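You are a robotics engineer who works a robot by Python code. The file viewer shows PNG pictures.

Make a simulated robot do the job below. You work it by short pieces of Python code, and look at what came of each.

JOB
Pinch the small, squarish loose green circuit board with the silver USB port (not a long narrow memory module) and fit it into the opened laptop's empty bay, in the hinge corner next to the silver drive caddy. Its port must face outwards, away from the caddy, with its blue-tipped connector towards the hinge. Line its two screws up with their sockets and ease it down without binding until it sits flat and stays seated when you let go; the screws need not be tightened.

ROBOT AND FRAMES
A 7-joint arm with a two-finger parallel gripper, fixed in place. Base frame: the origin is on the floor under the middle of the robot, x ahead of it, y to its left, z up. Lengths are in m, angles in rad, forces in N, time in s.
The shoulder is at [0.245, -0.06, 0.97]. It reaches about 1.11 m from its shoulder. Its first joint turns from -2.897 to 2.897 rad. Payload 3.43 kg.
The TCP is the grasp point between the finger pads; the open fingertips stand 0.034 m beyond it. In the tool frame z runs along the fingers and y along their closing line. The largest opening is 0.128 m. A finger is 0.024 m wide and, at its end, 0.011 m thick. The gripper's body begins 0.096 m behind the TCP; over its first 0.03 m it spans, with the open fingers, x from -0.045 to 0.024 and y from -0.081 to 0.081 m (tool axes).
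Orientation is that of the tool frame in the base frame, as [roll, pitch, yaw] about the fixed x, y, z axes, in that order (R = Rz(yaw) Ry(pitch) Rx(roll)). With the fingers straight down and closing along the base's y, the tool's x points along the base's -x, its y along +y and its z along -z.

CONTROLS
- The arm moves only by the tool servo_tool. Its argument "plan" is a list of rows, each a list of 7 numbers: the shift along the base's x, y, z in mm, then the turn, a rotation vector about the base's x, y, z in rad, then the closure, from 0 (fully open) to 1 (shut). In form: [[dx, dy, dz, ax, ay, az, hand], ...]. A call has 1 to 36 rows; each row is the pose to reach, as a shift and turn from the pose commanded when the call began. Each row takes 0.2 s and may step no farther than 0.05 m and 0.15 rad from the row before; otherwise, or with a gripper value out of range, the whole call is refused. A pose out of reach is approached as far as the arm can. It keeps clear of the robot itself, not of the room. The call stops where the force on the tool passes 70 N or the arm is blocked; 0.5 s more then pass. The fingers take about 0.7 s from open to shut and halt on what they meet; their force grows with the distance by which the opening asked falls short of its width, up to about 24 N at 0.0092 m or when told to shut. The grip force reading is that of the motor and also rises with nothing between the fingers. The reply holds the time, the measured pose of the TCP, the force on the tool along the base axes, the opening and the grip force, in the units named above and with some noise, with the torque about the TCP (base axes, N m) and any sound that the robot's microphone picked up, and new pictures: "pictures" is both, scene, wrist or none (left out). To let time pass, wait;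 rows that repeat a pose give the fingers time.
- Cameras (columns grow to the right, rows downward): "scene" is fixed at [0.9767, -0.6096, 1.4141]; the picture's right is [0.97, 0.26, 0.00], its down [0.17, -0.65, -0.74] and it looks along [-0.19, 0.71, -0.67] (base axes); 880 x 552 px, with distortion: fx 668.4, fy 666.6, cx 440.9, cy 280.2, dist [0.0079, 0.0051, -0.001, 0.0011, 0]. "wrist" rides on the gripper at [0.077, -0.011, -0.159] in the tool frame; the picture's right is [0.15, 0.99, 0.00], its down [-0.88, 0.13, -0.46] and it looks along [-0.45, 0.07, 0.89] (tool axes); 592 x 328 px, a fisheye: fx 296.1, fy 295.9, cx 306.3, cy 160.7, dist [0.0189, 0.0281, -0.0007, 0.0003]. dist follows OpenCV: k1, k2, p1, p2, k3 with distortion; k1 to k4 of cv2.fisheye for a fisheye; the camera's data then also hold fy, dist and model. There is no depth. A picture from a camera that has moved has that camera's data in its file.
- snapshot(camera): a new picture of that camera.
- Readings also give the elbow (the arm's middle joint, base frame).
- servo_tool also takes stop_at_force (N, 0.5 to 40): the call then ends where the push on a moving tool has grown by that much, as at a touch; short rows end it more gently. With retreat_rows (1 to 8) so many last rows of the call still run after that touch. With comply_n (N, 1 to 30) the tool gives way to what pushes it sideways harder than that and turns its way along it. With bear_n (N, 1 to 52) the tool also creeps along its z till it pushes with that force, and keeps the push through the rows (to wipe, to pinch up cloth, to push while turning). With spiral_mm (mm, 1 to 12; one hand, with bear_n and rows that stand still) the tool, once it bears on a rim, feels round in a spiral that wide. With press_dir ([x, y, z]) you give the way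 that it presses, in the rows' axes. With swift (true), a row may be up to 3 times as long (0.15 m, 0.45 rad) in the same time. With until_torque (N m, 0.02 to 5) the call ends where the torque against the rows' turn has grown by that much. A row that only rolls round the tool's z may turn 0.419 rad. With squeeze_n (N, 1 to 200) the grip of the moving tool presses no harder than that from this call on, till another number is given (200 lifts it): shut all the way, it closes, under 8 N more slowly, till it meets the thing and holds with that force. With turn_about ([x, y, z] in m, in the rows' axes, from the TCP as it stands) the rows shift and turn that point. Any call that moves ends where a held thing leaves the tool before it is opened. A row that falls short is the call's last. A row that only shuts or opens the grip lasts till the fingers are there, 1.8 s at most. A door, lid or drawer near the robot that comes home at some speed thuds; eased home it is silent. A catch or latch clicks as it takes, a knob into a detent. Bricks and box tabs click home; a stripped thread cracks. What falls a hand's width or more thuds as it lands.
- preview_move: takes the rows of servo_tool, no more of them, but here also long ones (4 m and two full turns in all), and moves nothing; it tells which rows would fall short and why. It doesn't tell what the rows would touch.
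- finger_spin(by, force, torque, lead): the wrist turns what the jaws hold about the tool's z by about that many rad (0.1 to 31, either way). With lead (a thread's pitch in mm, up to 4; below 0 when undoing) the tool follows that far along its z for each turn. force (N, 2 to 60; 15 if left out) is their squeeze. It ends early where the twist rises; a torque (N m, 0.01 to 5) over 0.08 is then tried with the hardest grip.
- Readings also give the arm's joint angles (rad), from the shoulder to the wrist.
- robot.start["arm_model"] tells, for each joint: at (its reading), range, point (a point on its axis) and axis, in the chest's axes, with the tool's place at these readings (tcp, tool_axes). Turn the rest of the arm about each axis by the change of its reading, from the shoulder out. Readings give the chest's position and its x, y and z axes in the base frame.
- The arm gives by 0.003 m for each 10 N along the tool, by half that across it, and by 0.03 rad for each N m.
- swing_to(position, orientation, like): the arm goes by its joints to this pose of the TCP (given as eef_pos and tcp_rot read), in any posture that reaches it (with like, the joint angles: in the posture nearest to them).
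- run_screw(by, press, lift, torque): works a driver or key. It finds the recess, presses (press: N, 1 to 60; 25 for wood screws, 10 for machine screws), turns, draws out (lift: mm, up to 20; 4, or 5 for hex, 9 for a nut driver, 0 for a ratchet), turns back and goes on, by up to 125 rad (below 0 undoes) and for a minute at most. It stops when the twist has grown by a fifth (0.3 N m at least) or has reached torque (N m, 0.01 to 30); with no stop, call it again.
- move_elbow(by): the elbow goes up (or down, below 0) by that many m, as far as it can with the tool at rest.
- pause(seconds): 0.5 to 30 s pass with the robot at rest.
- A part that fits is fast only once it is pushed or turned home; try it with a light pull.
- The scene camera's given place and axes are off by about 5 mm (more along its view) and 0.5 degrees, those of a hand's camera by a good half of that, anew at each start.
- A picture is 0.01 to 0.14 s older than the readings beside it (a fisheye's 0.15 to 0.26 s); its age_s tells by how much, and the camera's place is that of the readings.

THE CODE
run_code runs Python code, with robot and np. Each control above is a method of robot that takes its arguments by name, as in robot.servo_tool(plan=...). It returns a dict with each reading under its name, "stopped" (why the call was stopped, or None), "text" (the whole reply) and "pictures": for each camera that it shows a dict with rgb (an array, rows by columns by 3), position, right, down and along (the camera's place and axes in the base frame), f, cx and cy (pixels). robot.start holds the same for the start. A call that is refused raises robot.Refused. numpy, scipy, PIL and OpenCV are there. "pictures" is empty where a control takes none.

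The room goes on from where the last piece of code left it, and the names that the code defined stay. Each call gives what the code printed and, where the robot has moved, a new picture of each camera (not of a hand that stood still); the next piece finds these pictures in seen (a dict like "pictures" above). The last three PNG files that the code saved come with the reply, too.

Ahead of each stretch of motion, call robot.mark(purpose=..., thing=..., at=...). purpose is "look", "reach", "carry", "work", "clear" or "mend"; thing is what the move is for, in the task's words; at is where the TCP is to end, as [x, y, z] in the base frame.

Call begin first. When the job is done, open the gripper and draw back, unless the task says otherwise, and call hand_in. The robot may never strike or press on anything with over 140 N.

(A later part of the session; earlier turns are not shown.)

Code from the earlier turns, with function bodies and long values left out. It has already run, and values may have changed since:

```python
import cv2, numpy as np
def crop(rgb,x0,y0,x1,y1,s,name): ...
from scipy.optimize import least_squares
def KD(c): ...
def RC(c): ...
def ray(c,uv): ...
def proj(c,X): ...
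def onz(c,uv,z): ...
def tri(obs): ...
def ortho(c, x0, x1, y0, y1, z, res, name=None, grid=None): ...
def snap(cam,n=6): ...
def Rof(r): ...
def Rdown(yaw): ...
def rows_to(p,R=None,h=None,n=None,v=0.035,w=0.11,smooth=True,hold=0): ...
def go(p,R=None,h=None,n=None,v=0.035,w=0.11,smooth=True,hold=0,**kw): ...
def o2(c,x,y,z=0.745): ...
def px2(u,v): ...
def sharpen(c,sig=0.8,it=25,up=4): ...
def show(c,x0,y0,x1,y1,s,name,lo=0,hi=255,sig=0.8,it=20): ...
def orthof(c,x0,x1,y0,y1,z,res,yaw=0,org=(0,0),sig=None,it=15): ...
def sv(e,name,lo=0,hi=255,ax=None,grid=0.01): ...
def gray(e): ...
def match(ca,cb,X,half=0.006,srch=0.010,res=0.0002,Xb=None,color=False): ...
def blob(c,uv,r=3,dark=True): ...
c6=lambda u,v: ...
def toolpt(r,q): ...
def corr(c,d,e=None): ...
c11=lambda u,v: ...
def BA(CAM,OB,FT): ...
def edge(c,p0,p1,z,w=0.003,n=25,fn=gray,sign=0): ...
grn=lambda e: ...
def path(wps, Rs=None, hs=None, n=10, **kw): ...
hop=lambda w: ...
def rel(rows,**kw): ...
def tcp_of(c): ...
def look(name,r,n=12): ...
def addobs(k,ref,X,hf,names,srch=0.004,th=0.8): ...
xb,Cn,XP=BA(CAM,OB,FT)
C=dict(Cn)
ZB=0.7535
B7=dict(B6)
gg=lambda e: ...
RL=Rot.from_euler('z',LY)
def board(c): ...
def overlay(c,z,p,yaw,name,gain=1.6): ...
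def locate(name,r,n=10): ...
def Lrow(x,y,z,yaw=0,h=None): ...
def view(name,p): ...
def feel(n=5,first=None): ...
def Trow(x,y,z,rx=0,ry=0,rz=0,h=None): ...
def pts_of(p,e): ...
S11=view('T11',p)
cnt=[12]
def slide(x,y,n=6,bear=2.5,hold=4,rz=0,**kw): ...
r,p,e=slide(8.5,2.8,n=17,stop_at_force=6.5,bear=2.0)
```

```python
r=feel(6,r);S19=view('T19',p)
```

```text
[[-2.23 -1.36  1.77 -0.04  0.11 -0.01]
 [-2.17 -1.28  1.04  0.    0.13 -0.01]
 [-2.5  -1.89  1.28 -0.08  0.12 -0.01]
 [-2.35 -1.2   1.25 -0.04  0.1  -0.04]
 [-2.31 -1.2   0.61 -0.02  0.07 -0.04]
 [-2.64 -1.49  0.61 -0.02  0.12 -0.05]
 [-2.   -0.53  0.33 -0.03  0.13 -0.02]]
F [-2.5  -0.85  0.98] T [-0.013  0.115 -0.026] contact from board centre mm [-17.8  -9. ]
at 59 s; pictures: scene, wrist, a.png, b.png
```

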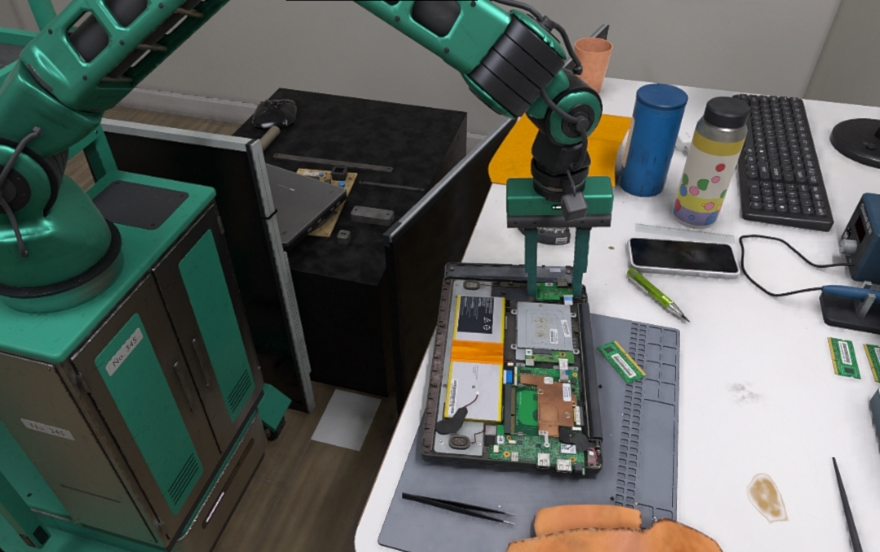

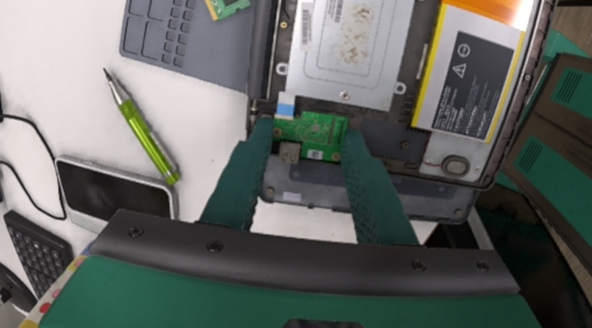

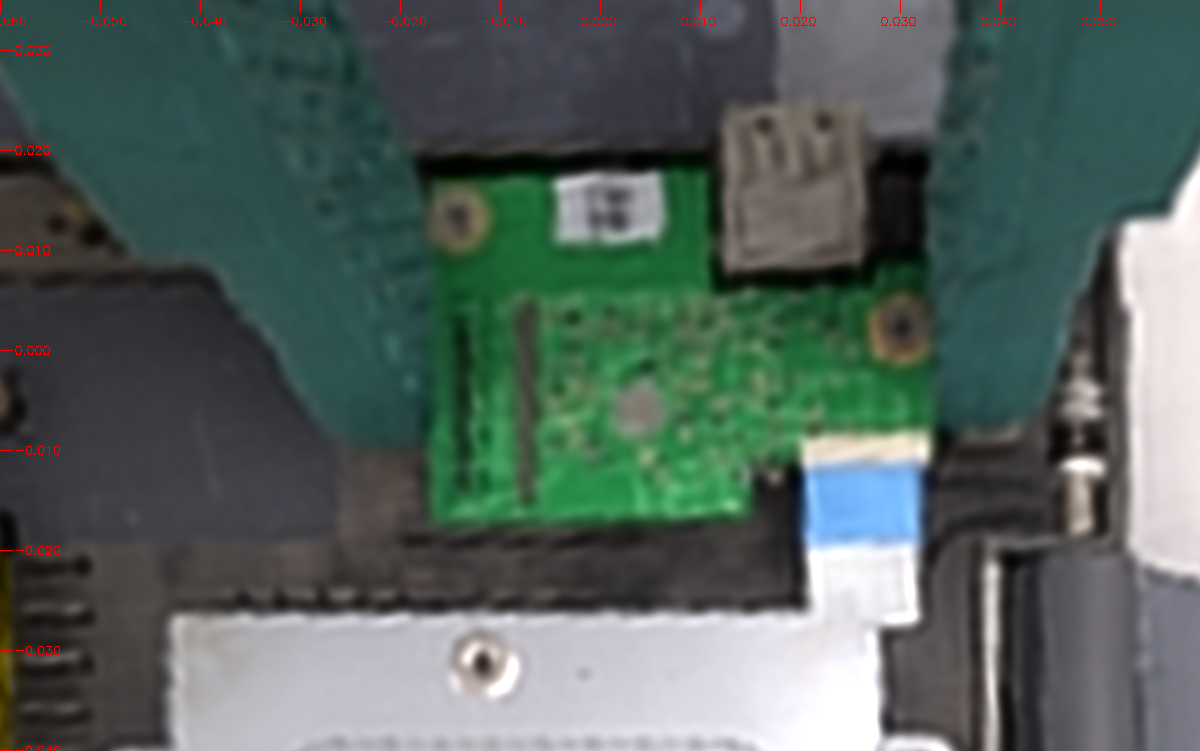

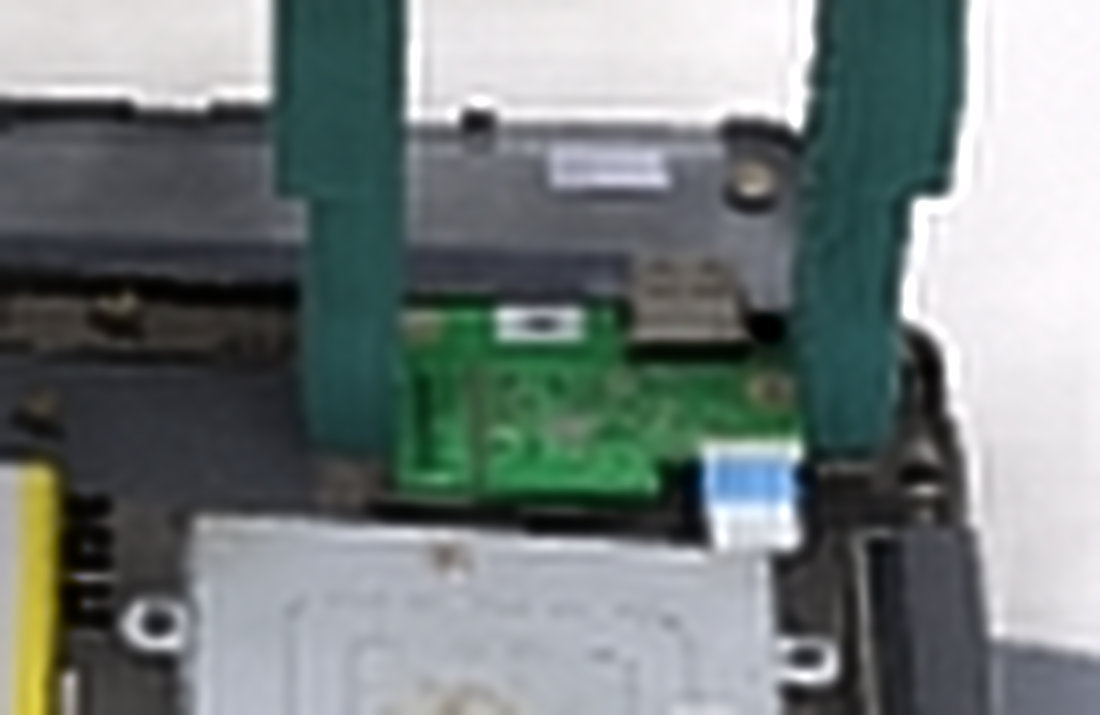

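```python
TR=[(XP[k],hf) for k,hf in(('cadhole',.005),('bat',.008),('spk',.011),('batc',.005),('batc2',.005),('tabL',.005),('tabR',.005),('cadL',.004),('bat2',.01),('cadrust',.009),('covs',.005),('covlab',.008),('pin',.004))]
for uv,z,hf in(((291,22),0.775,.008),((322,12),0.775,.005),((276,88),0.775,.004),((500,30),0.775,.008),((244,88),0.774,.005)):TR.append((onz(C['W7'],np.array(uv,float),z),hf))
def locate(name,r,n=10,pri=None):
    c=look(name,r,n);z=np.zeros(6);e0=z.copy()
    for it in range(2):
        ob=[];cc=corr(c,z,e0)
        for X,hf in TR:
            uv=proj(cc,X)
            if not(6<uv[0]<586 and 6<uv[1]<322):continue
            Y,q=match(C['W7'],cc,X,hf,0.006 if it==0 else 0.002)
            if q>0.85:ob.append((X,proj(cc,Y)))
        Xs=np.array([o[0] for o in ob]);U=np.array([o[1] for o in ob])
        s=least_squares(lambda e:np.r_[((proj(corr(c,z,e),Xs)-U)/0.15).ravel(),e[:3]/0.004,e[3:]/np.array([0.003,0.003,0.02])],e0,loss='soft_l1',x_scale=0.001);e0=s.x
    C[name]=corr(c,z,s.x)
    b={k:v for k,v in B7.items() if not isinstance(k,tuple)};b['rgbf']=c['rgbf'];sl=[]
    for X in([0.9335,0.194,ZB],[0.922,0.170,ZB],[0.958,0.180,ZB],[0.9585,0.166,ZB]):
        Y,q=match(B7,b,np.array(X),0.004,0.004);sl.append(None if Y is None else np.round((Y-X)[:2]*1000,2).tolist())
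    p,e=board(C[name]);print('  n',len(ob),'rms',round(float(np.sqrt(np.mean(s.fun[:-6]**2))*.15),2),'BOARD',p.round(2),e.round(2),'slip',sl,'dyaw',np.degrees(s.x[5]).round(2))
    return p,e
p,e=locate('T19',r);pts_of(p,e)
robot.mark(purpose='work',thing='line the board\'s two screws up with their sockets',at=[0.9337,0.0937,0.806])
dx=-4.2-p[0];dy=1.8-p[1]
r=rel([Trow(dx*s,dy*s,0.7*min(1,4*s)) for s in(0.06,0.2,0.4,0.6,0.8,0.94,1)])
p,e=locate('T20',r);pts_of(p,e)
```

```text
T19 [0.9451 0.0946 0.8057] [-3.0639  0.0028 -1.3862]
  n 17 rms 0.18 BOARD [7.81 1.08 6.62] [ 0.13 -4.8   0.25] slip [[-0.02, 0.0], [-0.03, -0.0], [-0.07, 0.0], [-0.33, 0.05]] dyaw 0.07
  Atip [-13.9   14.4    0.41] Btip [30.2   1.79  4.08] fing+ [43.88  4.25  7.15] fing- [-27.87   3.93   1.12]
time: 61.0
eef_pos: [0.9338, 0.0932, 0.8056]
tcp_rot: [-3.061, 0.005, -1.388]
force: [0.7, 1.2, 0.8]
torque: [0.03, -0.02, -0.02]
opening: 0.0498
grasp_force: 14.0
T20 [0.9338 0.0938 0.8067] [-3.0615  0.0052 -1.3858]
  n 18 rms 0.19 BOARD [-1.76  2.19  7.02] [ 0.19 -5.1   0.34] slip [[0.01, 0.01], [0.01, -0.01], [-0.02, 0.03], [-0.18, -0.08]] dyaw 0.14
  Atip [-23.46  15.47   0.71] Btip [20.64  2.93  4.6 ] fing+ [34.3   5.41  7.74] fing- [-37.41   4.99   1.34]
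at 61 s; pictures: scene, wrist
```

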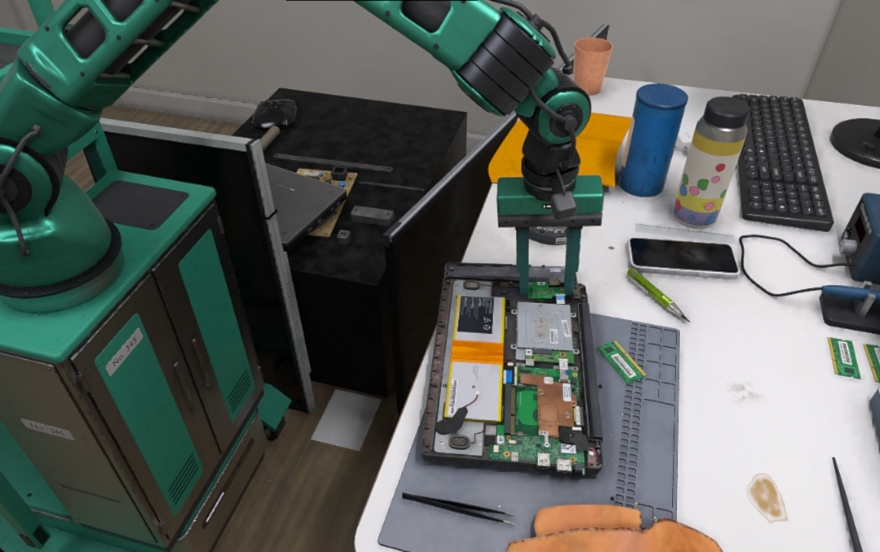

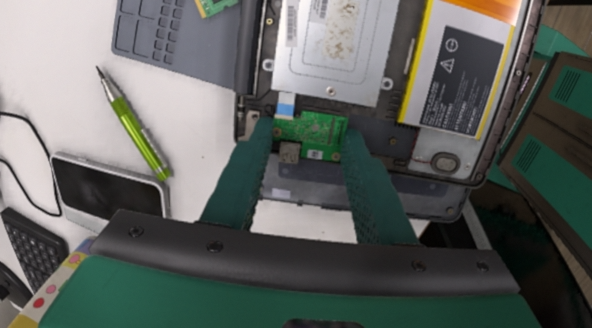

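```python
def lapshift(s):
    c={k:v for k,v in C['S'].items() if not isinstance(k,tuple)};c['rgbf']=s['rgbf'];out=[]
    for X in(XP['bat2'],XP['batc'],XP['cadrust'],onz(C['S'],np.array([540.,458]),0.773),onz(C['S'],np.array([458.,440]),0.773)):
        Y,q=match(C['S'],c,X,0.012,0.008);out.append(np.round(RL.inv().apply(Y-X)[:2]*1000,2).tolist())
    return out
print('S11',lapshift(S11));print('S19',lapshift(S19));print('now',lapshift(snap('scene',4)))
robot.mark(purpose='work',thing='ease the board down flat in the bay',at=[0.934,0.0937,0.803])
piv=[float(v) for v in RL.apply([-0.020,0,-0.038])]
rows=[Trow(-a,0,0.1) for a in(0.7,1.5,2.3,2.9)]+[Trow(-2.9,0,0.1,ry=a) for a in np.linspace(0.3,5.1,15)]
r=rel(rows,turn_about=piv,stop_at_force=3.5)
p,e=locate('T21',r);pts_of(p,e);S21=view('T21',p);print(lapshift(S21))
```

```text
S11 [[-0.11, 0.45], [-0.25, 0.23], [-0.28, 0.66], [0.32, 0.64], [0.37, 0.36]]
S19 [[0.6, 0.44], [0.34, 0.32], [0.49, 0.34], [0.37, 0.34], [0.47, 0.36]]
now [[0.6, 0.44], [0.63, 0.25], [0.51, 0.32], [0.37, 0.35], [0.47, 0.36]]
time: 65.2
eef_pos: [0.9332, 0.0937, 0.8045]
tcp_rot: [3.141, 0.005, -1.389]
force: [2.1, 2.0, 1.2]
torque: [-0.03, 0.11, 0.03]
opening: 0.0498
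grasp_force: 14.8
heard: snap
stopped in row 19: the force on the tool changed by as much as was asked; the commanded pose now lies on the row's line, as far along as the tool got
T21 [0.9344 0.0939 0.8054] [-3.1398  0.004  -1.3906]
  n 18 rms 0.13 BOARD [-5.49  2.1   5.34] [ 0.19 -0.41  0.18] slip [[0.05, 0.09], [-0.0, 0.15], [0.02, 0.06], [-0.18, 0.08]] dyaw 0.23
  Atip [-27.6   15.44   0.82] Btip [16.64  2.78  1.1 ] fing+ [30.51  5.22  3.11] fing- [-41.48   4.99   2.59]
[[0.44, 0.31], [0.2, 0.25], [0.37, 0.3], [0.37, 0.3], [0.45, 0.29]]
at 65 s; pictures: scene, wrist, a.png, b.png
```

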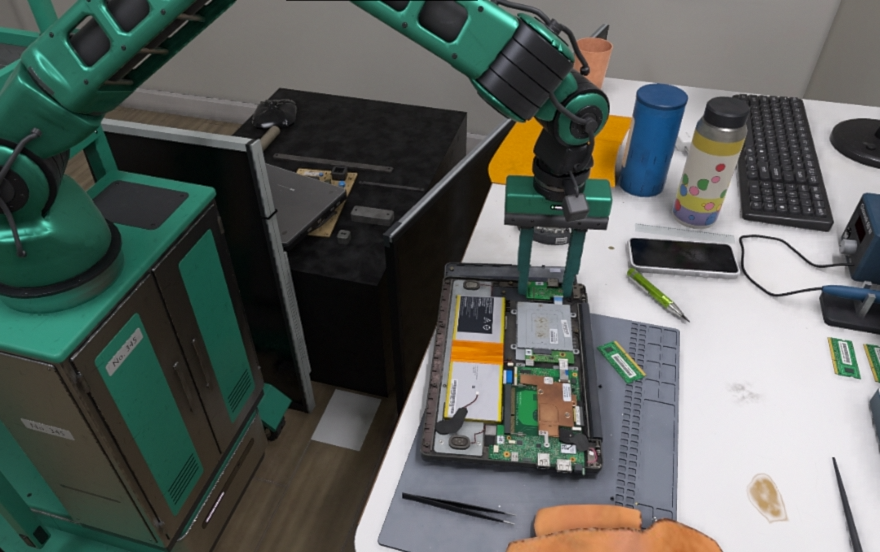

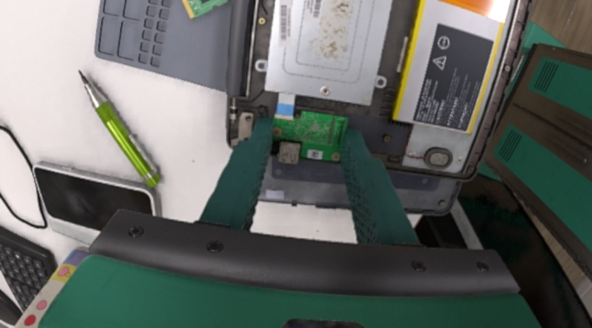

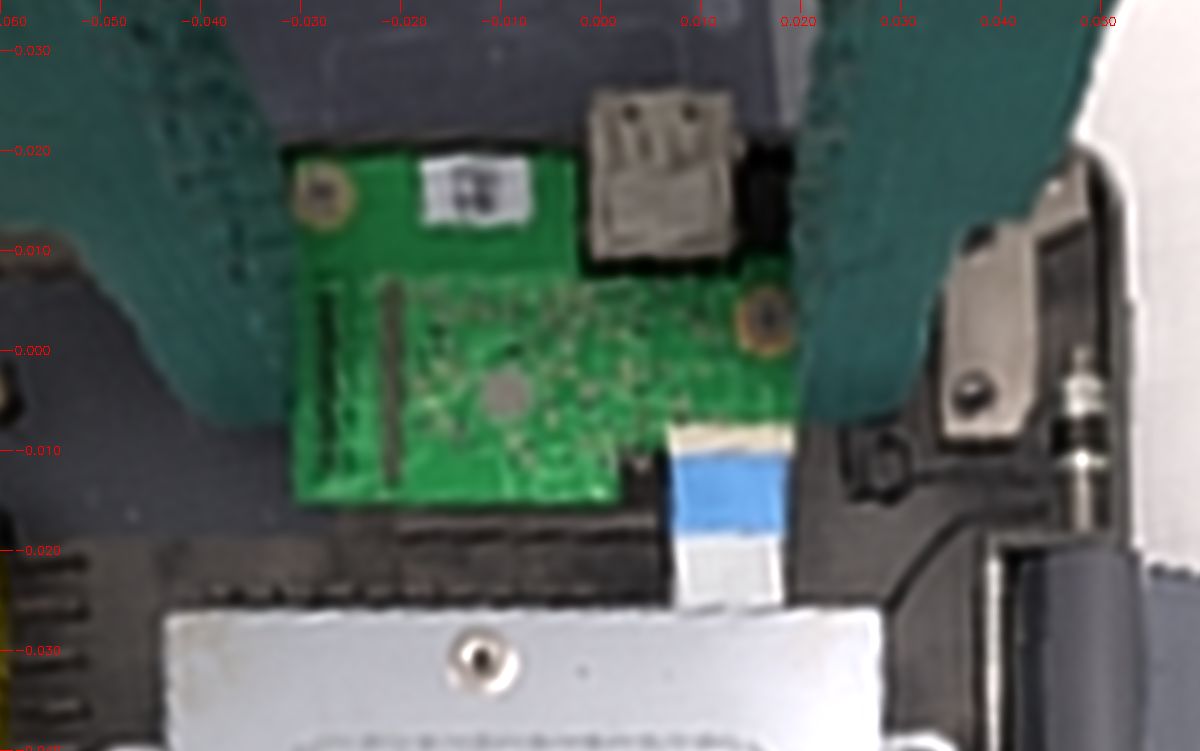

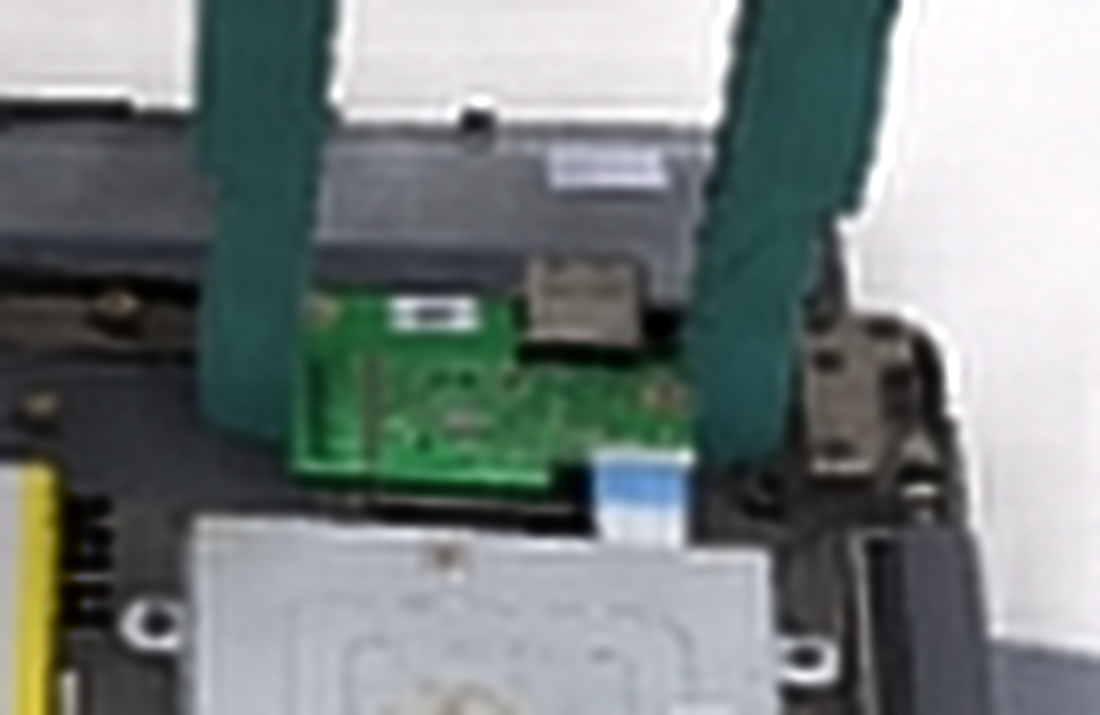

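```python
r=feel(4,r);print(r['text'])
p,e=locate('T22',r);pts_of(p,e)
```

```text
[[ 2.1   2.    1.2  -0.03  0.11  0.03]
 [ 2.53  1.69  0.91 -0.05 -0.01  0.05]
 [ 2.04  1.42  1.29 -0.01 -0.05  0.01]
 [ 1.84  1.98  0.93  0.   -0.04  0.02]
 [ 1.55  1.8   0.6   0.   -0.04  0.02]]
F [2.3  1.39 0.99] T [-0.019 -0.003  0.026] contact from board centre mm [-81.9 -59.5]
time: 67.3
eef_pos: [0.933, 0.0936, 0.8045]
tcp_rot: [3.141, 0.005, -1.389]
force: [2.1, 1.7, 0.7]
mean force: [1.55, 1.8, 0.6]
torque: [0.0, -0.04, 0.02]
opening: 0.0497
grasp_force: 14.1
joint angles: [-0.499, 0.841, -0.607, 1.4, -0.712, 0.852, -1.107]
elbow: [0.5736, 0.0901, 1.2506]
chest position: [0.2578, 0.0001, 0.9661]
chest axes: [[0.9999, 0.0, -0.0138], [0.0, 1.0, -0.0001], [0.0138, 0.0001, 0.9999]]
T22 [0.9341 0.0937 0.8053] [-3.1405  0.0049 -1.39  ]
  n 18 rms 0.13 BOARD [-5.49  2.1   5.32] [ 0.24 -0.36  0.18] slip [[0.06, 0.09], [-0.03, 0.15], [0.0, 0.02], [-0.23, 0.08]] dyaw 0.19
  Atip [-27.61  15.45   0.83] Btip [16.63  2.79  1.06] fing+ [30.51  5.23  3.06] fing- [-41.49   5.     2.6 ]
at 67 s; pictures: scene, wrist
```

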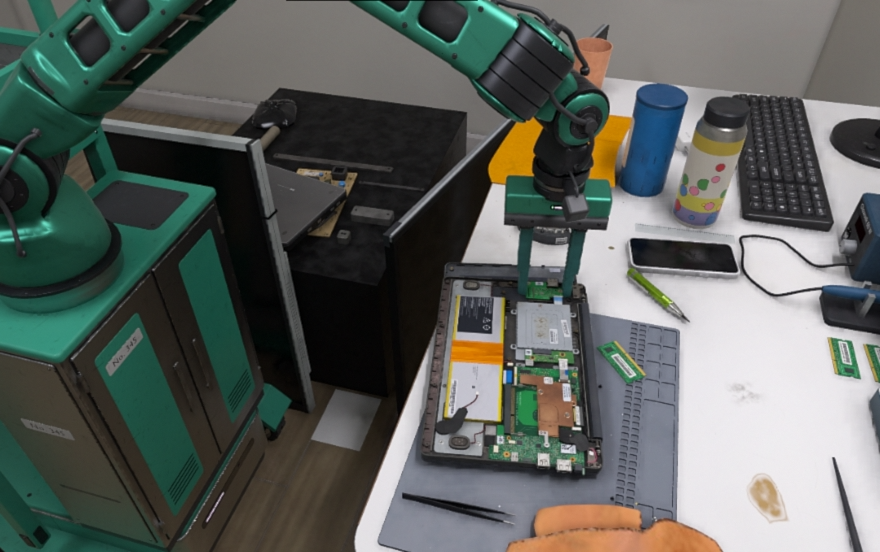

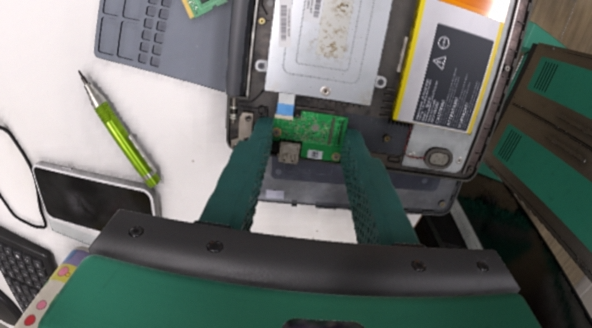

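```python
robot.mark(purpose='work',thing='press the board home in the bay',at=[0.9335,0.094,0.804])
cnt[0]=22
r,p,e=slide(0.5,0.3,n=2,bear=6.0,hold=6)
```

```text
time: 69.1
eef_pos: [0.9336, 0.094, 0.8041]
tcp_rot: [3.141, 0.005, -1.389]
force: [0.8, 1.4, 7.1]
mean force: [1.07, 2.32, 5.63]
torque: [-0.07, 0.06, 0.0]
opening: 0.0498
grasp_force: 14.3
  F_L [1.46 2.09 5.63] T_L [-0.058  0.071  0.   ]
T23 [0.9348 0.0941 0.805 ] [-3.1396  0.005  -1.3899]
  n 18 rms 0.12 BOARD [-4.69  2.55  5.03] [ 0.23 -0.4   0.18] slip [[0.03, 0.08], [-0.03, 0.15], [0.01, 0.03], [-0.14, 0.1]] dyaw 0.19
  Atip [-26.8   15.9    0.53] Btip [17.44  3.24  0.79] fing+ [31.32  5.68  2.8 ] fing- [-40.68   5.45   2.29]
at 69 s; pictures: scene, wrist
```

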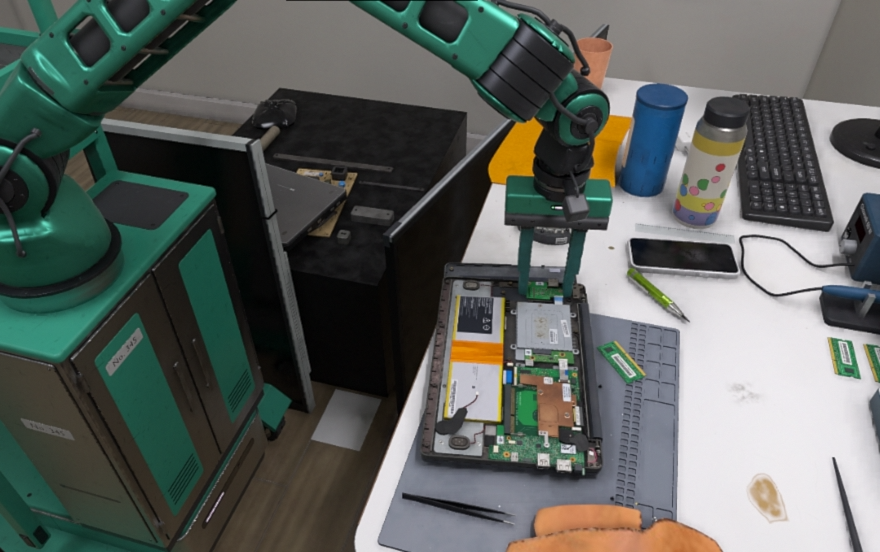

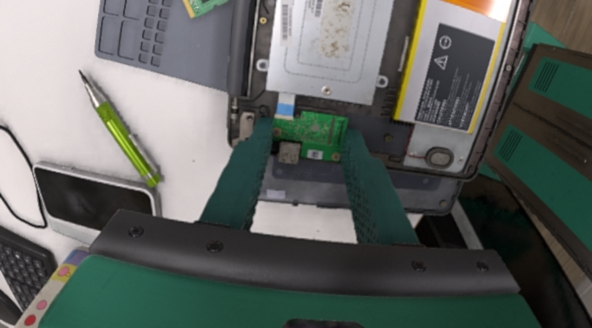

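```python
robot.mark(purpose='work',thing='press the board home in the bay',at=[0.9343,0.095,0.804])
r,p,e=slide(0.9,0.8,n=3,bear=1.5,hold=7)
```

```text
time: 71.3
eef_pos: [0.935, 0.0942, 0.8036]
tcp_rot: [-3.141, 0.008, -1.389]
force: [1.6, 2.6, 1.1]
mean force: [0.64, 1.98, 1.44]
torque: [0.07, -0.03, 0.02]
opening: 0.0498
grasp_force: 14.4
  F_L [0.98 1.84 1.44] T_L [ 0.064 -0.042  0.02 ]
T24 [0.9348 0.0962 0.8038] [-3.1413  0.0085 -1.389 ]
  n 18 rms 0.11 BOARD [-4.21  2.83  4.91] [ 0.27 -0.39  0.15] slip [[0.02, 0.09], [-0.03, 0.15], [0.02, 0.04], [-0.12, 0.07]] dyaw 0.1
  Atip [-26.31  16.19   0.43] Btip [17.92  3.51  0.67] fing+ [31.8   5.93  2.67] fing- [-40.2    5.74   2.18]
at 71 s; pictures: scene, wrist
```

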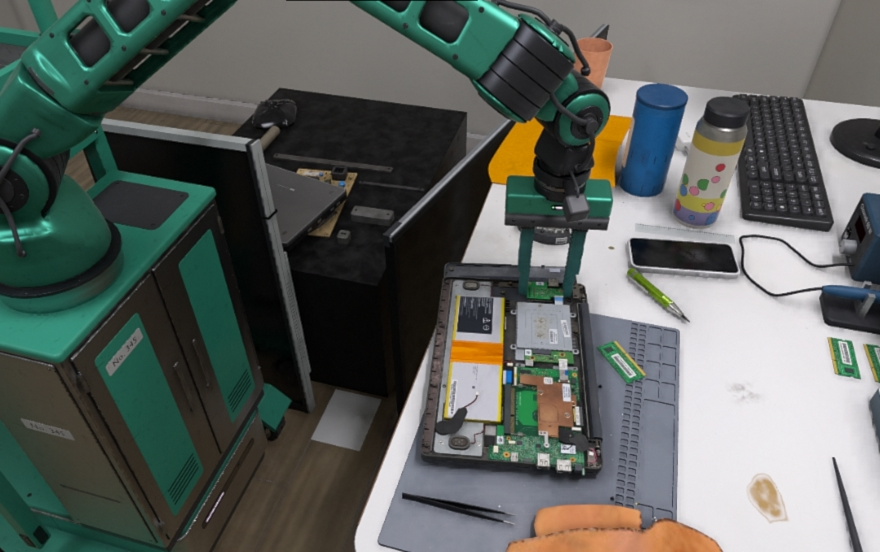

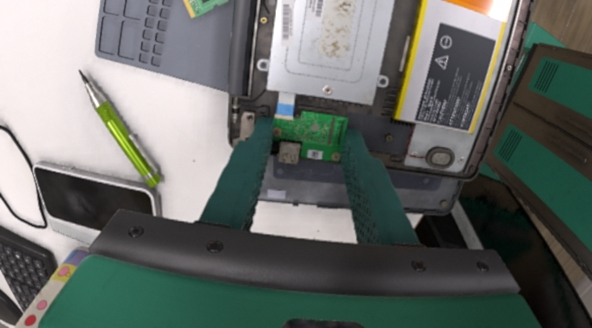

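```python
print(lapshift(snap('scene',4)))
robot.mark(purpose='work',thing='check the seated board with a light pull',at=[0.9352,0.095,0.805])
r=rel([Trow(0.4*s,0.8*s,1.3*s) for s in(0.2,0.4,0.6,0.8,1,1,1,1)])
print('F_L',RL.inv().apply(r['mean force']))
p,e=locate('T25',r);pts_of(p,e);S25=view('T25',p);print(lapshift(S25))
```

```text
[[-0.04, -0.12], [-0.39, -0.12], [-0.14, -0.04], [0.15, -0.08], [0.12, -0.19]]
time: 73.0
eef_pos: [0.9343, 0.0953, 0.805]
tcp_rot: [3.14, 0.006, -1.39]
force: [-0.5, -0.1, 0.9]
mean force: [-0.15, -0.06, 0.17]
torque: [-0.02, 0.0, 0.01]
opening: 0.0497
grasp_force: 14.5
heard: pop
F_L [-0.1583 -0.0325  0.17  ]
T25 [0.9335 0.0961 0.8055] [ 3.141   0.0068 -1.3905]
  n 18 rms 0.11 BOARD [-3.91  3.25  5.68] [ 0.25 -0.31  0.08] slip [[0.0, 0.07], [-0.07, 0.18], [0.0, -0.02], [-0.09, 0.11]] dyaw 0.12
  Atip [-26.    16.64   1.22] Btip [18.22  3.9   1.41] fing+ [32.1   6.31  3.39] fing- [-39.9    6.21   3.  ]
[[-0.07, -0.12], [-0.48, -0.16], [-0.19, -0.06], [0.13, -0.1], [0.11, -0.22]]
at 73 s; pictures: scene, wrist, a.png, b.png
```

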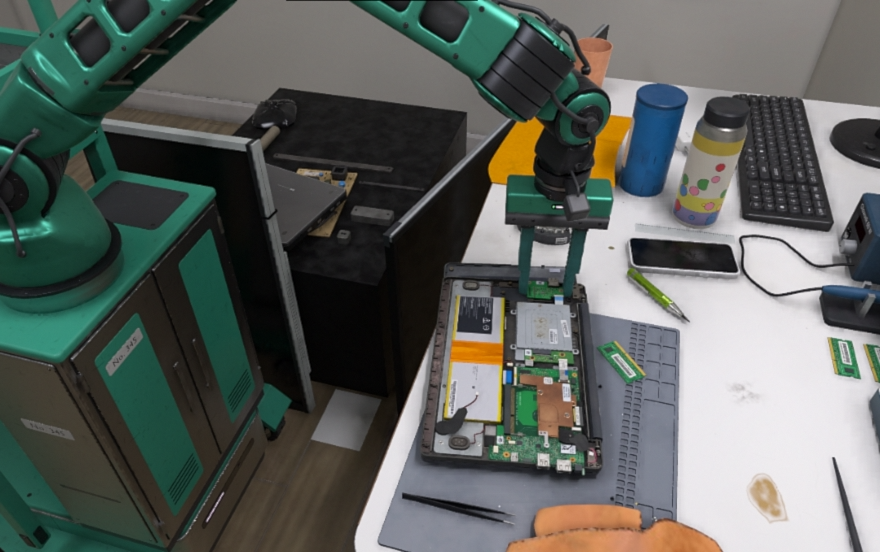

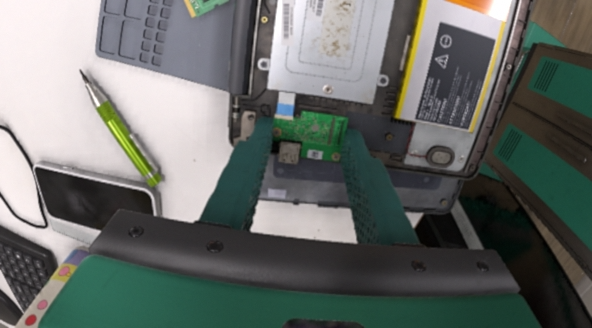

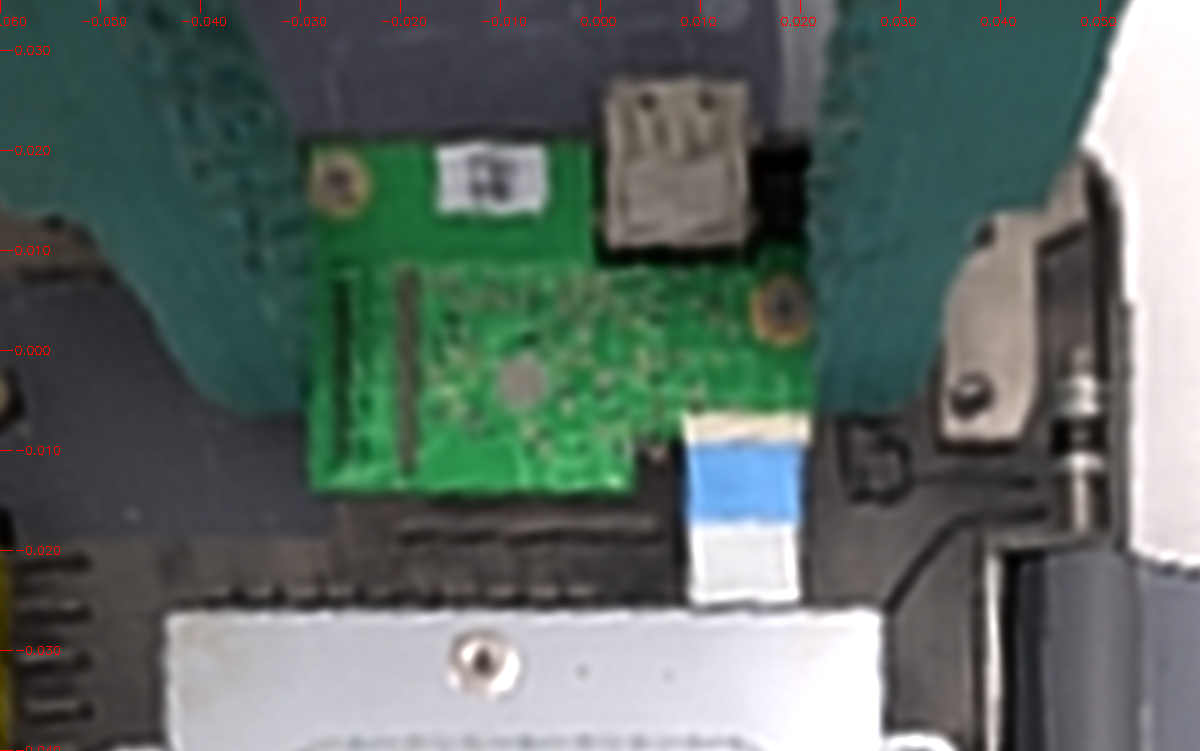

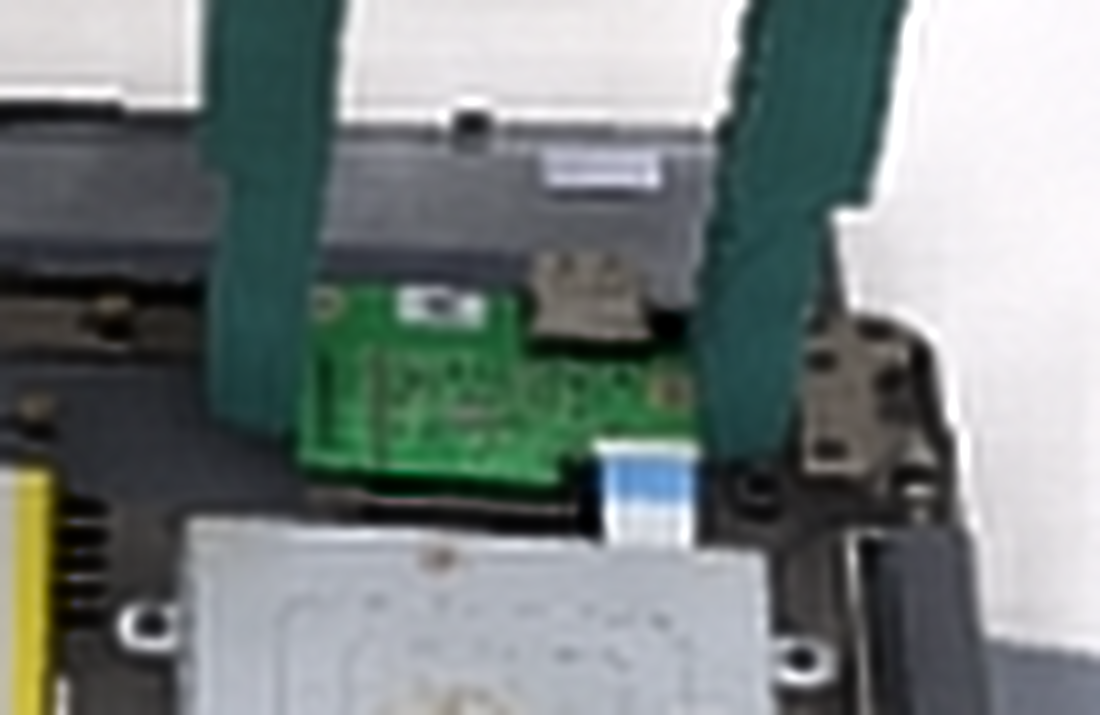

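```python
robot.mark(purpose='work',thing='lift the board clear and line it up again over its sockets',at=[0.9343,0.0953,0.8095])
prof=[(0,1.5,0),(0,5,0.2),(0,10,0.6),(0,14,1),(0,15.5,1),(0,14,1),(0,10.5,1),(0,7,1),(0,5,1),(0,4.3,1)]
r=rel([Trow(-0.2*s,0,z,rx=-0.25*s,ry=0.33*s,rz=-0.08*s) for _,z,s in prof],squeeze_n=22)
p,e=locate('T26',r);pts_of(p,e)
```

```text
time: 75.2
eef_pos: [0.9362, 0.0957, 0.8084]
tcp_rot: [3.131, -0.001, -1.389]
force: [0.4, 0.1, 0.6]
torque: [0.0, 0.01, 0.02]
opening: 0.0494
grasp_force: 23.8
T26 [0.9352 0.0962 0.8094] [ 3.1311 -0.0001 -1.3903]
  n 18 rms 0.09 BOARD [-3.74  3.54 11.04] [-0.1   0.25  0.03] slip [[0.01, 0.09], [-0.05, 0.18], [0.01, 0.01], [-0.12, 0.09]] dyaw 0.06
  Atip [-25.86  16.92   6.71] Btip [18.34  4.14  6.54] fing+ [32.25  6.56  8.37] fing- [-39.75   6.51   8.69]
at 75 s; pictures: scene, wrist
```

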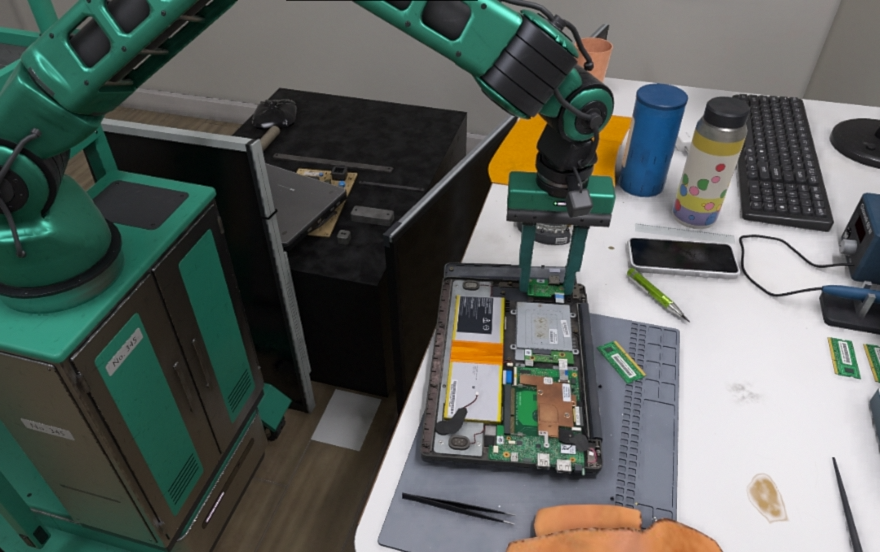

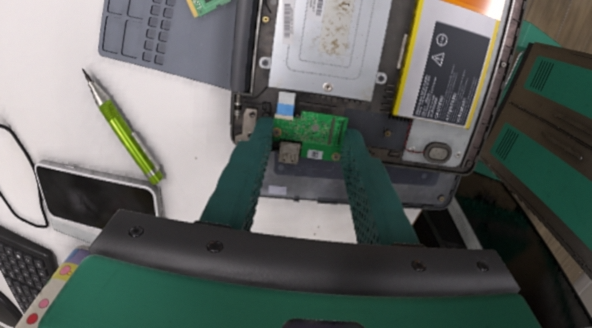

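```python
robot.mark(purpose='work',thing='press the board home in the bay',at=[0.935,0.0955,0.8035])
r=rel([Trow(-0.3*min(1,z/2),0,-z) for z in np.arange(0.5,7.6,0.5)],stop_at_force=4.0)
p,e=locate('T27',r);pts_of(p,e);cnt[0]=27;print(lapshift(snap('scene',4)))
```

```text
time: 79.0
eef_pos: [0.9358, 0.0946, 0.8034]
tcp_rot: [3.135, -0.001, -1.391]
force: [1.3, -0.7, 0.4]
torque: [0.04, -0.07, 0.03]
opening: 0.0494
grasp_force: 23.7
heard: snap
stopped in row 15: the force on the tool changed by as much as was asked; the commanded pose now lies on the row's line, as far along as the tool got
T27 [0.9364 0.0957 0.8036] [ 3.135  -0.0006 -1.3911]
  n 18 rms 0.15 BOARD [-3.76  3.08  4.8 ] [-0.07  0.01  0.03] slip [[0.0, 0.08], [-0.03, 0.16], [0.02, 0.03], [-0.21, 0.09]] dyaw 0.1
  Atip [-25.87  16.47   0.39] Btip [18.33  3.69  0.4 ] fing+ [32.23  6.1   2.29] fing- [-39.77   6.06   2.31]
[[-0.18, 0.0], [-0.68, -0.14], [-0.34, 0.0], [0.15, 0.01], [0.1, -0.19]]
at 79 s; pictures: scene, wrist
```

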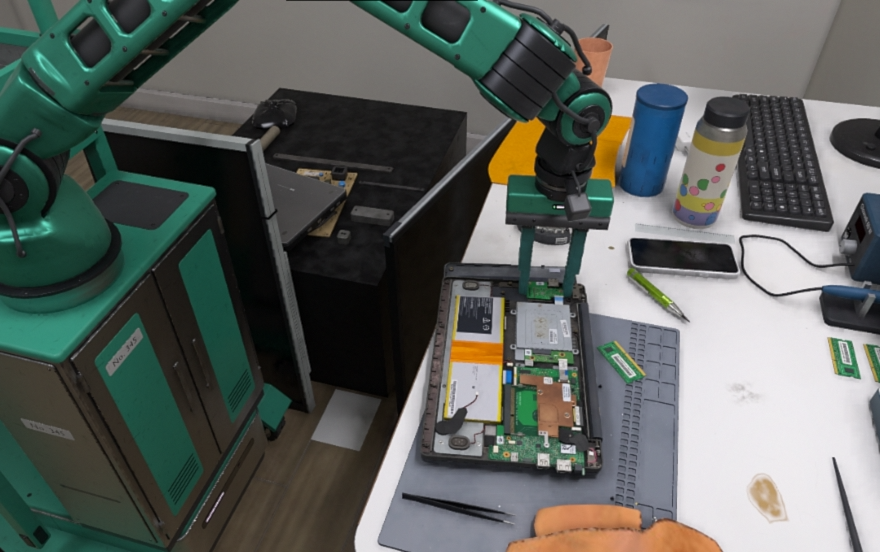

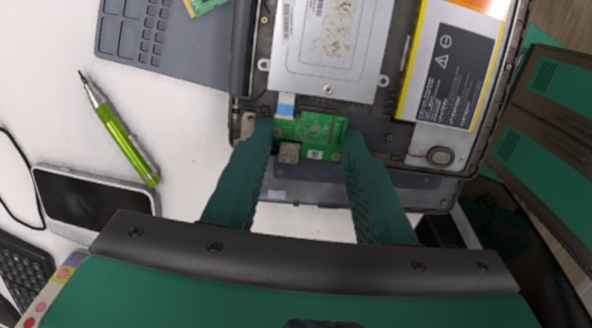

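```python
robot.mark(purpose='work',thing='press the board home in the bay',at=[0.9358,0.0947,0.803])
r=rel([Trow(0.1,0,0)]*9,bear_n=15.0)
print('F_L',RL.inv().apply(r['mean force']))
p,e=locate('T28',r);pts_of(p,e);cnt[0]=28;print(lapshift(snap('scene',4)))
```

```text
time: 80.9
eef_pos: [0.9357, 0.0947, 0.8032]
tcp_rot: [3.135, -0.003, -1.391]
force: [0.7, -1.4, 14.6]
mean force: [0.24, -1.58, 14.6]
torque: [-0.02, 0.02, 0.0]
opening: 0.0494
grasp_force: 22.7
F_L [-0.0436 -1.5975 14.6   ]
T28 [0.9363 0.0959 0.8034] [ 3.1349 -0.0021 -1.3918]
  n 18 rms 0.14 BOARD [-3.76  3.07  4.76] [-0.11  0.03 -0.03] slip [[-0.07, 0.09], [-0.03, 0.14], [0.02, 0.05], [-0.05, 0.02]] dyaw 0.09
  Atip [-25.85  16.48   0.34] Btip [18.34  3.66  0.34] fing+ [32.24  6.05  2.23] fing- [-39.76   6.09   2.27]
[[-0.22, 0.02], [-0.76, -0.11], [-0.4, 0.03], [0.19, 0.16], [0.13, -0.06]]
at 81 s; pictures: scene, wrist
```

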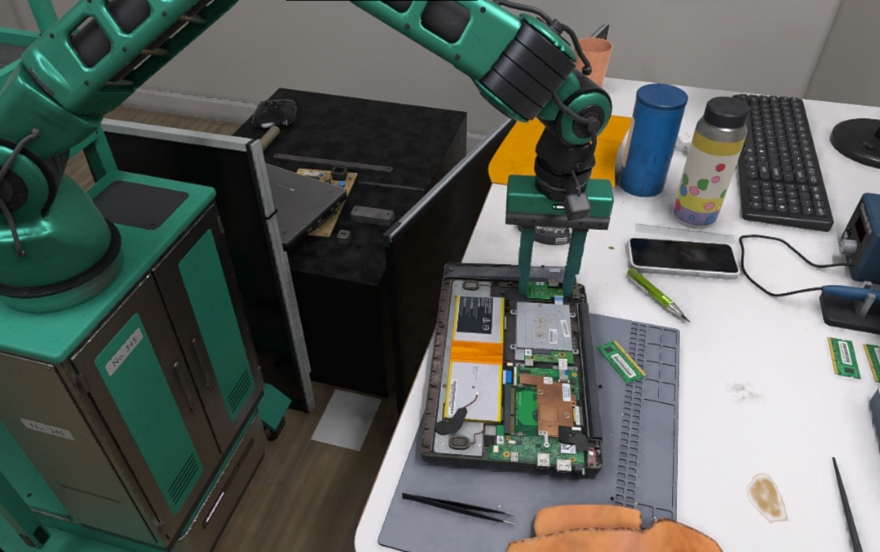

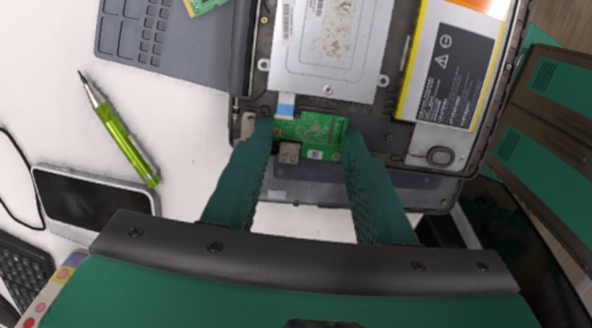

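```python
robot.mark(purpose='work',thing='check the seated board with a light pull',at=[0.9357,0.0947,0.8036])
r=rel([Trow(0,-0.15*s,3.6*s) for s in(0.2,0.45,0.7,0.9,1,1,1,1)])
F=RL.inv().apply(r['mean force']);print('F_L',F)
k=(14.6-F[2])/3.6;dz=float(np.clip((F[2]+1.8)/max(k,2.8),0,2.0));print(k,dz)
if 'heard' not in r['text']:
    r=rel([Trow(0,0,dz*s) for s in(0.3,0.6,0.85,1,1,1,1)])
    print('F_L',RL.inv().apply(r['mean force']))
p,e=locate('T29',r);pts_of(p,e);cnt[0]=29;print(lapshift(snap('scene',4)))
```

```text
time: 82.6
eef_pos: [0.9356, 0.0948, 0.8033]
tcp_rot: [3.135, -0.003, -1.393]
force: [1.5, -0.9, 6.6]
mean force: [1.44, -1.33, 7.27]
torque: [-0.02, -0.04, -0.03]
opening: 0.0494
grasp_force: 23.7
F_L [ 1.1817 -1.564   7.27  ]
2.0361111111111114 2.0
time: 84.1
eef_pos: [0.9354, 0.0949, 0.8034]
tcp_rot: [3.135, -0.003, -1.391]
force: [1.6, -1.6, 3.4]
mean force: [2.16, -0.91, 2.84]
torque: [0.02, -0.05, 0.01]
opening: 0.0494
grasp_force: 23.5
F_L [ 1.9647 -1.2781  2.84  ]
T29 [0.936  0.096  0.8036] [ 3.1345 -0.0014 -1.3919]
  n 18 rms 0.09 BOARD [-3.77  3.05  4.78] [-0.1   0.09 -0.1 ] slip [[-0.09, 0.1], [-0.0, 0.11], [0.06, 0.17], [-0.15, 0.01]] dyaw 0.02
  Atip [-25.85  16.48   0.39] Btip [18.32  3.6   0.34] fing+ [32.23  5.98  2.22] fing- [-39.77   6.1    2.33]
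[[-0.4, 0.14], [-0.88, 0.03], [-0.58, 0.35], [0.28, 0.37], [0.2, 0.02]]
at 84 s; pictures: scene, wrist
```

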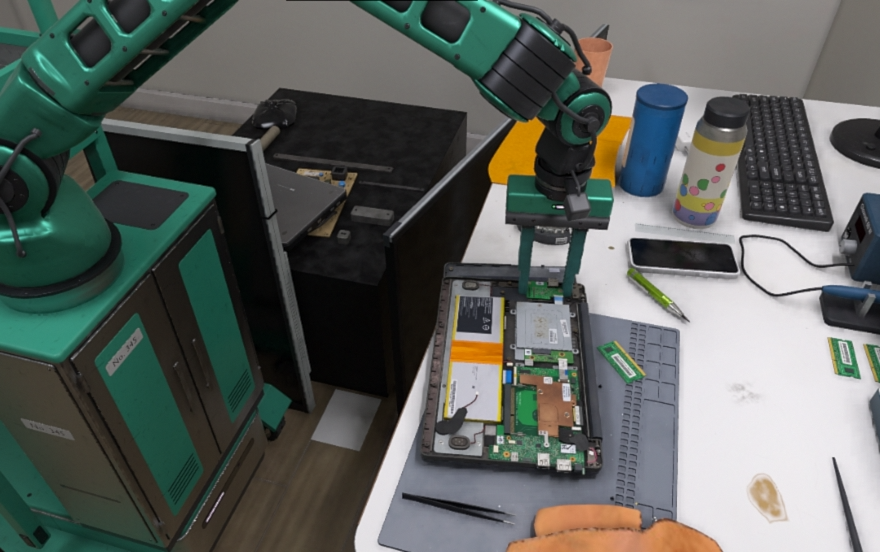

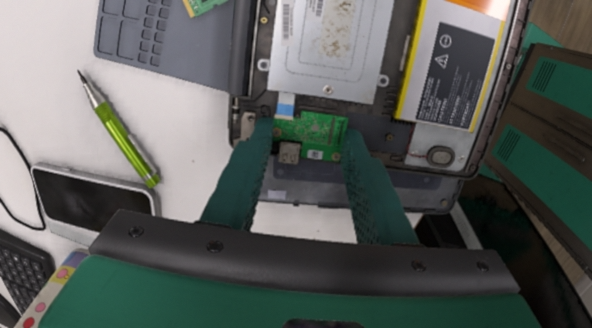

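```python
robot.mark(purpose='work',thing='check the seated board with a light pull',at=[0.9358,0.0947,0.8037])
r=rel([Trow(0.7*min(1,1.5*s),-0.4*min(1,1.5*s),2.1*s) for s in(0.2,0.45,0.7,0.9,1,1,1,1)])
print('F_L',RL.inv().apply(r['mean force']))
p,e=locate('T30',r);pts_of(p,e);cnt[0]=30;print(lapshift(snap('scene',4)))
```

```text
time: 85.8
eef_pos: [0.9353, 0.0963, 0.8043]
tcp_rot: [3.132, 0.0, -1.391]
force: [0.0, -0.3, 0.2]
mean force: [-0.31, 0.12, 0.44]
torque: [-0.01, -0.01, 0.02]
opening: 0.0494
grasp_force: 23.4
F_L [-0.2839  0.173   0.44  ]
T30 [0.9352 0.0956 0.8044] [ 3.1338  0.0004 -1.391 ]
  n 18 rms 0.16 BOARD [-3.15  3.4   5.35] [-0.07  0.23 -0.1 ] slip [[-0.08, 0.1], [-0.0, 0.11], [0.04, 0.14], [-0.13, 0.02]] dyaw -0.04
  Atip [-25.25  16.84   1.02] Btip [18.93  3.96  0.86] fing+ [32.84  6.34  2.7 ] fing- [-39.16   6.46   2.99]
[[-0.45, 0.19], [-0.9, 0.16], [-0.63, 0.47], [0.29, 0.44], [0.24, 0.07]]
at 86 s; pictures: scene, wrist
```

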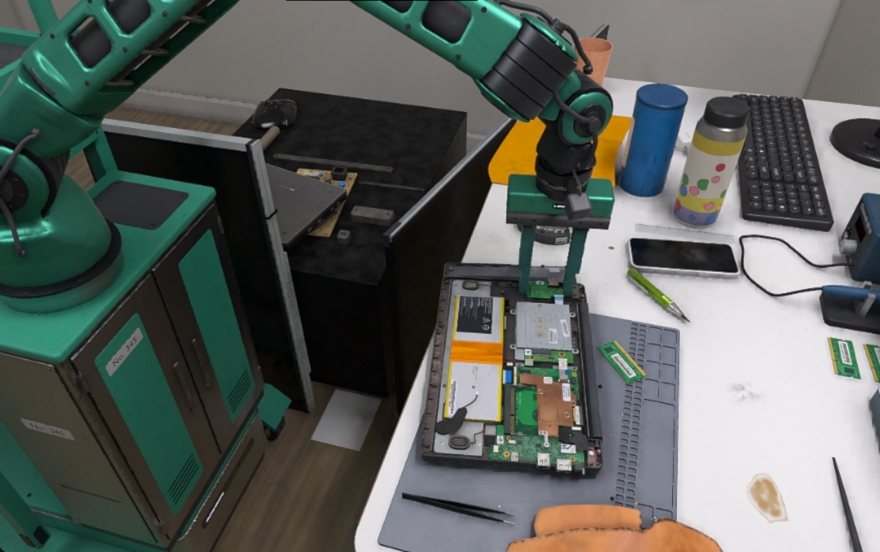

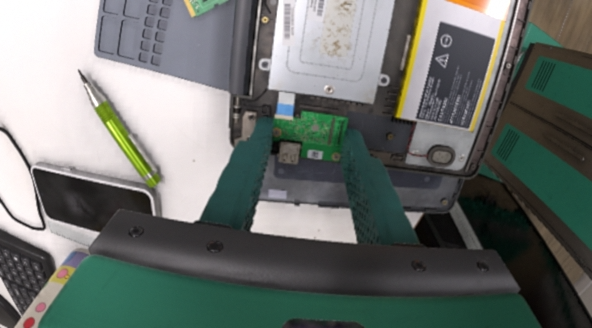

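```python
robot.mark(purpose='work',thing='lift the board clear and line it up again over its sockets',at=[0.935,0.0955,0.8088])
prof=[(1.5,0.3),(5,0.6),(10,0.9),(14,1),(15.5,1),(14,1),(10.5,1),(7,1),(5,1),(4.3,1)]
r=rel([Trow(-0.9*s,-0.2*s,z,ry=-0.1*s) for z,s in prof])
p,e=locate('T31',r);pts_of(p,e)
```

```text
time: 88.1
eef_pos: [0.936, 0.0939, 0.8084]
tcp_rot: [3.132, -0.002, -1.391]
force: [-0.4, 0.5, -0.1]
torque: [-0.01, 0.03, -0.01]
opening: 0.0494
grasp_force: 23.4
heard: pop
T31 [0.9346 0.0945 0.8089] [ 3.1311 -0.0004 -1.3909]
  n 18 rms 0.11 BOARD [-4.33  2.   10.52] [-0.1   0.23 -0.06] slip [[-0.06, 0.11], [0.0, 0.13], [0.04, 0.13], [-0.12, 0.02]] dyaw 0.0
  Atip [-26.43  15.42   6.19] Btip [17.75  2.57  6.03] fing+ [31.66  4.96  7.87] fing- [-40.34   5.03   8.16]
at 88 s; pictures: scene, wrist
```

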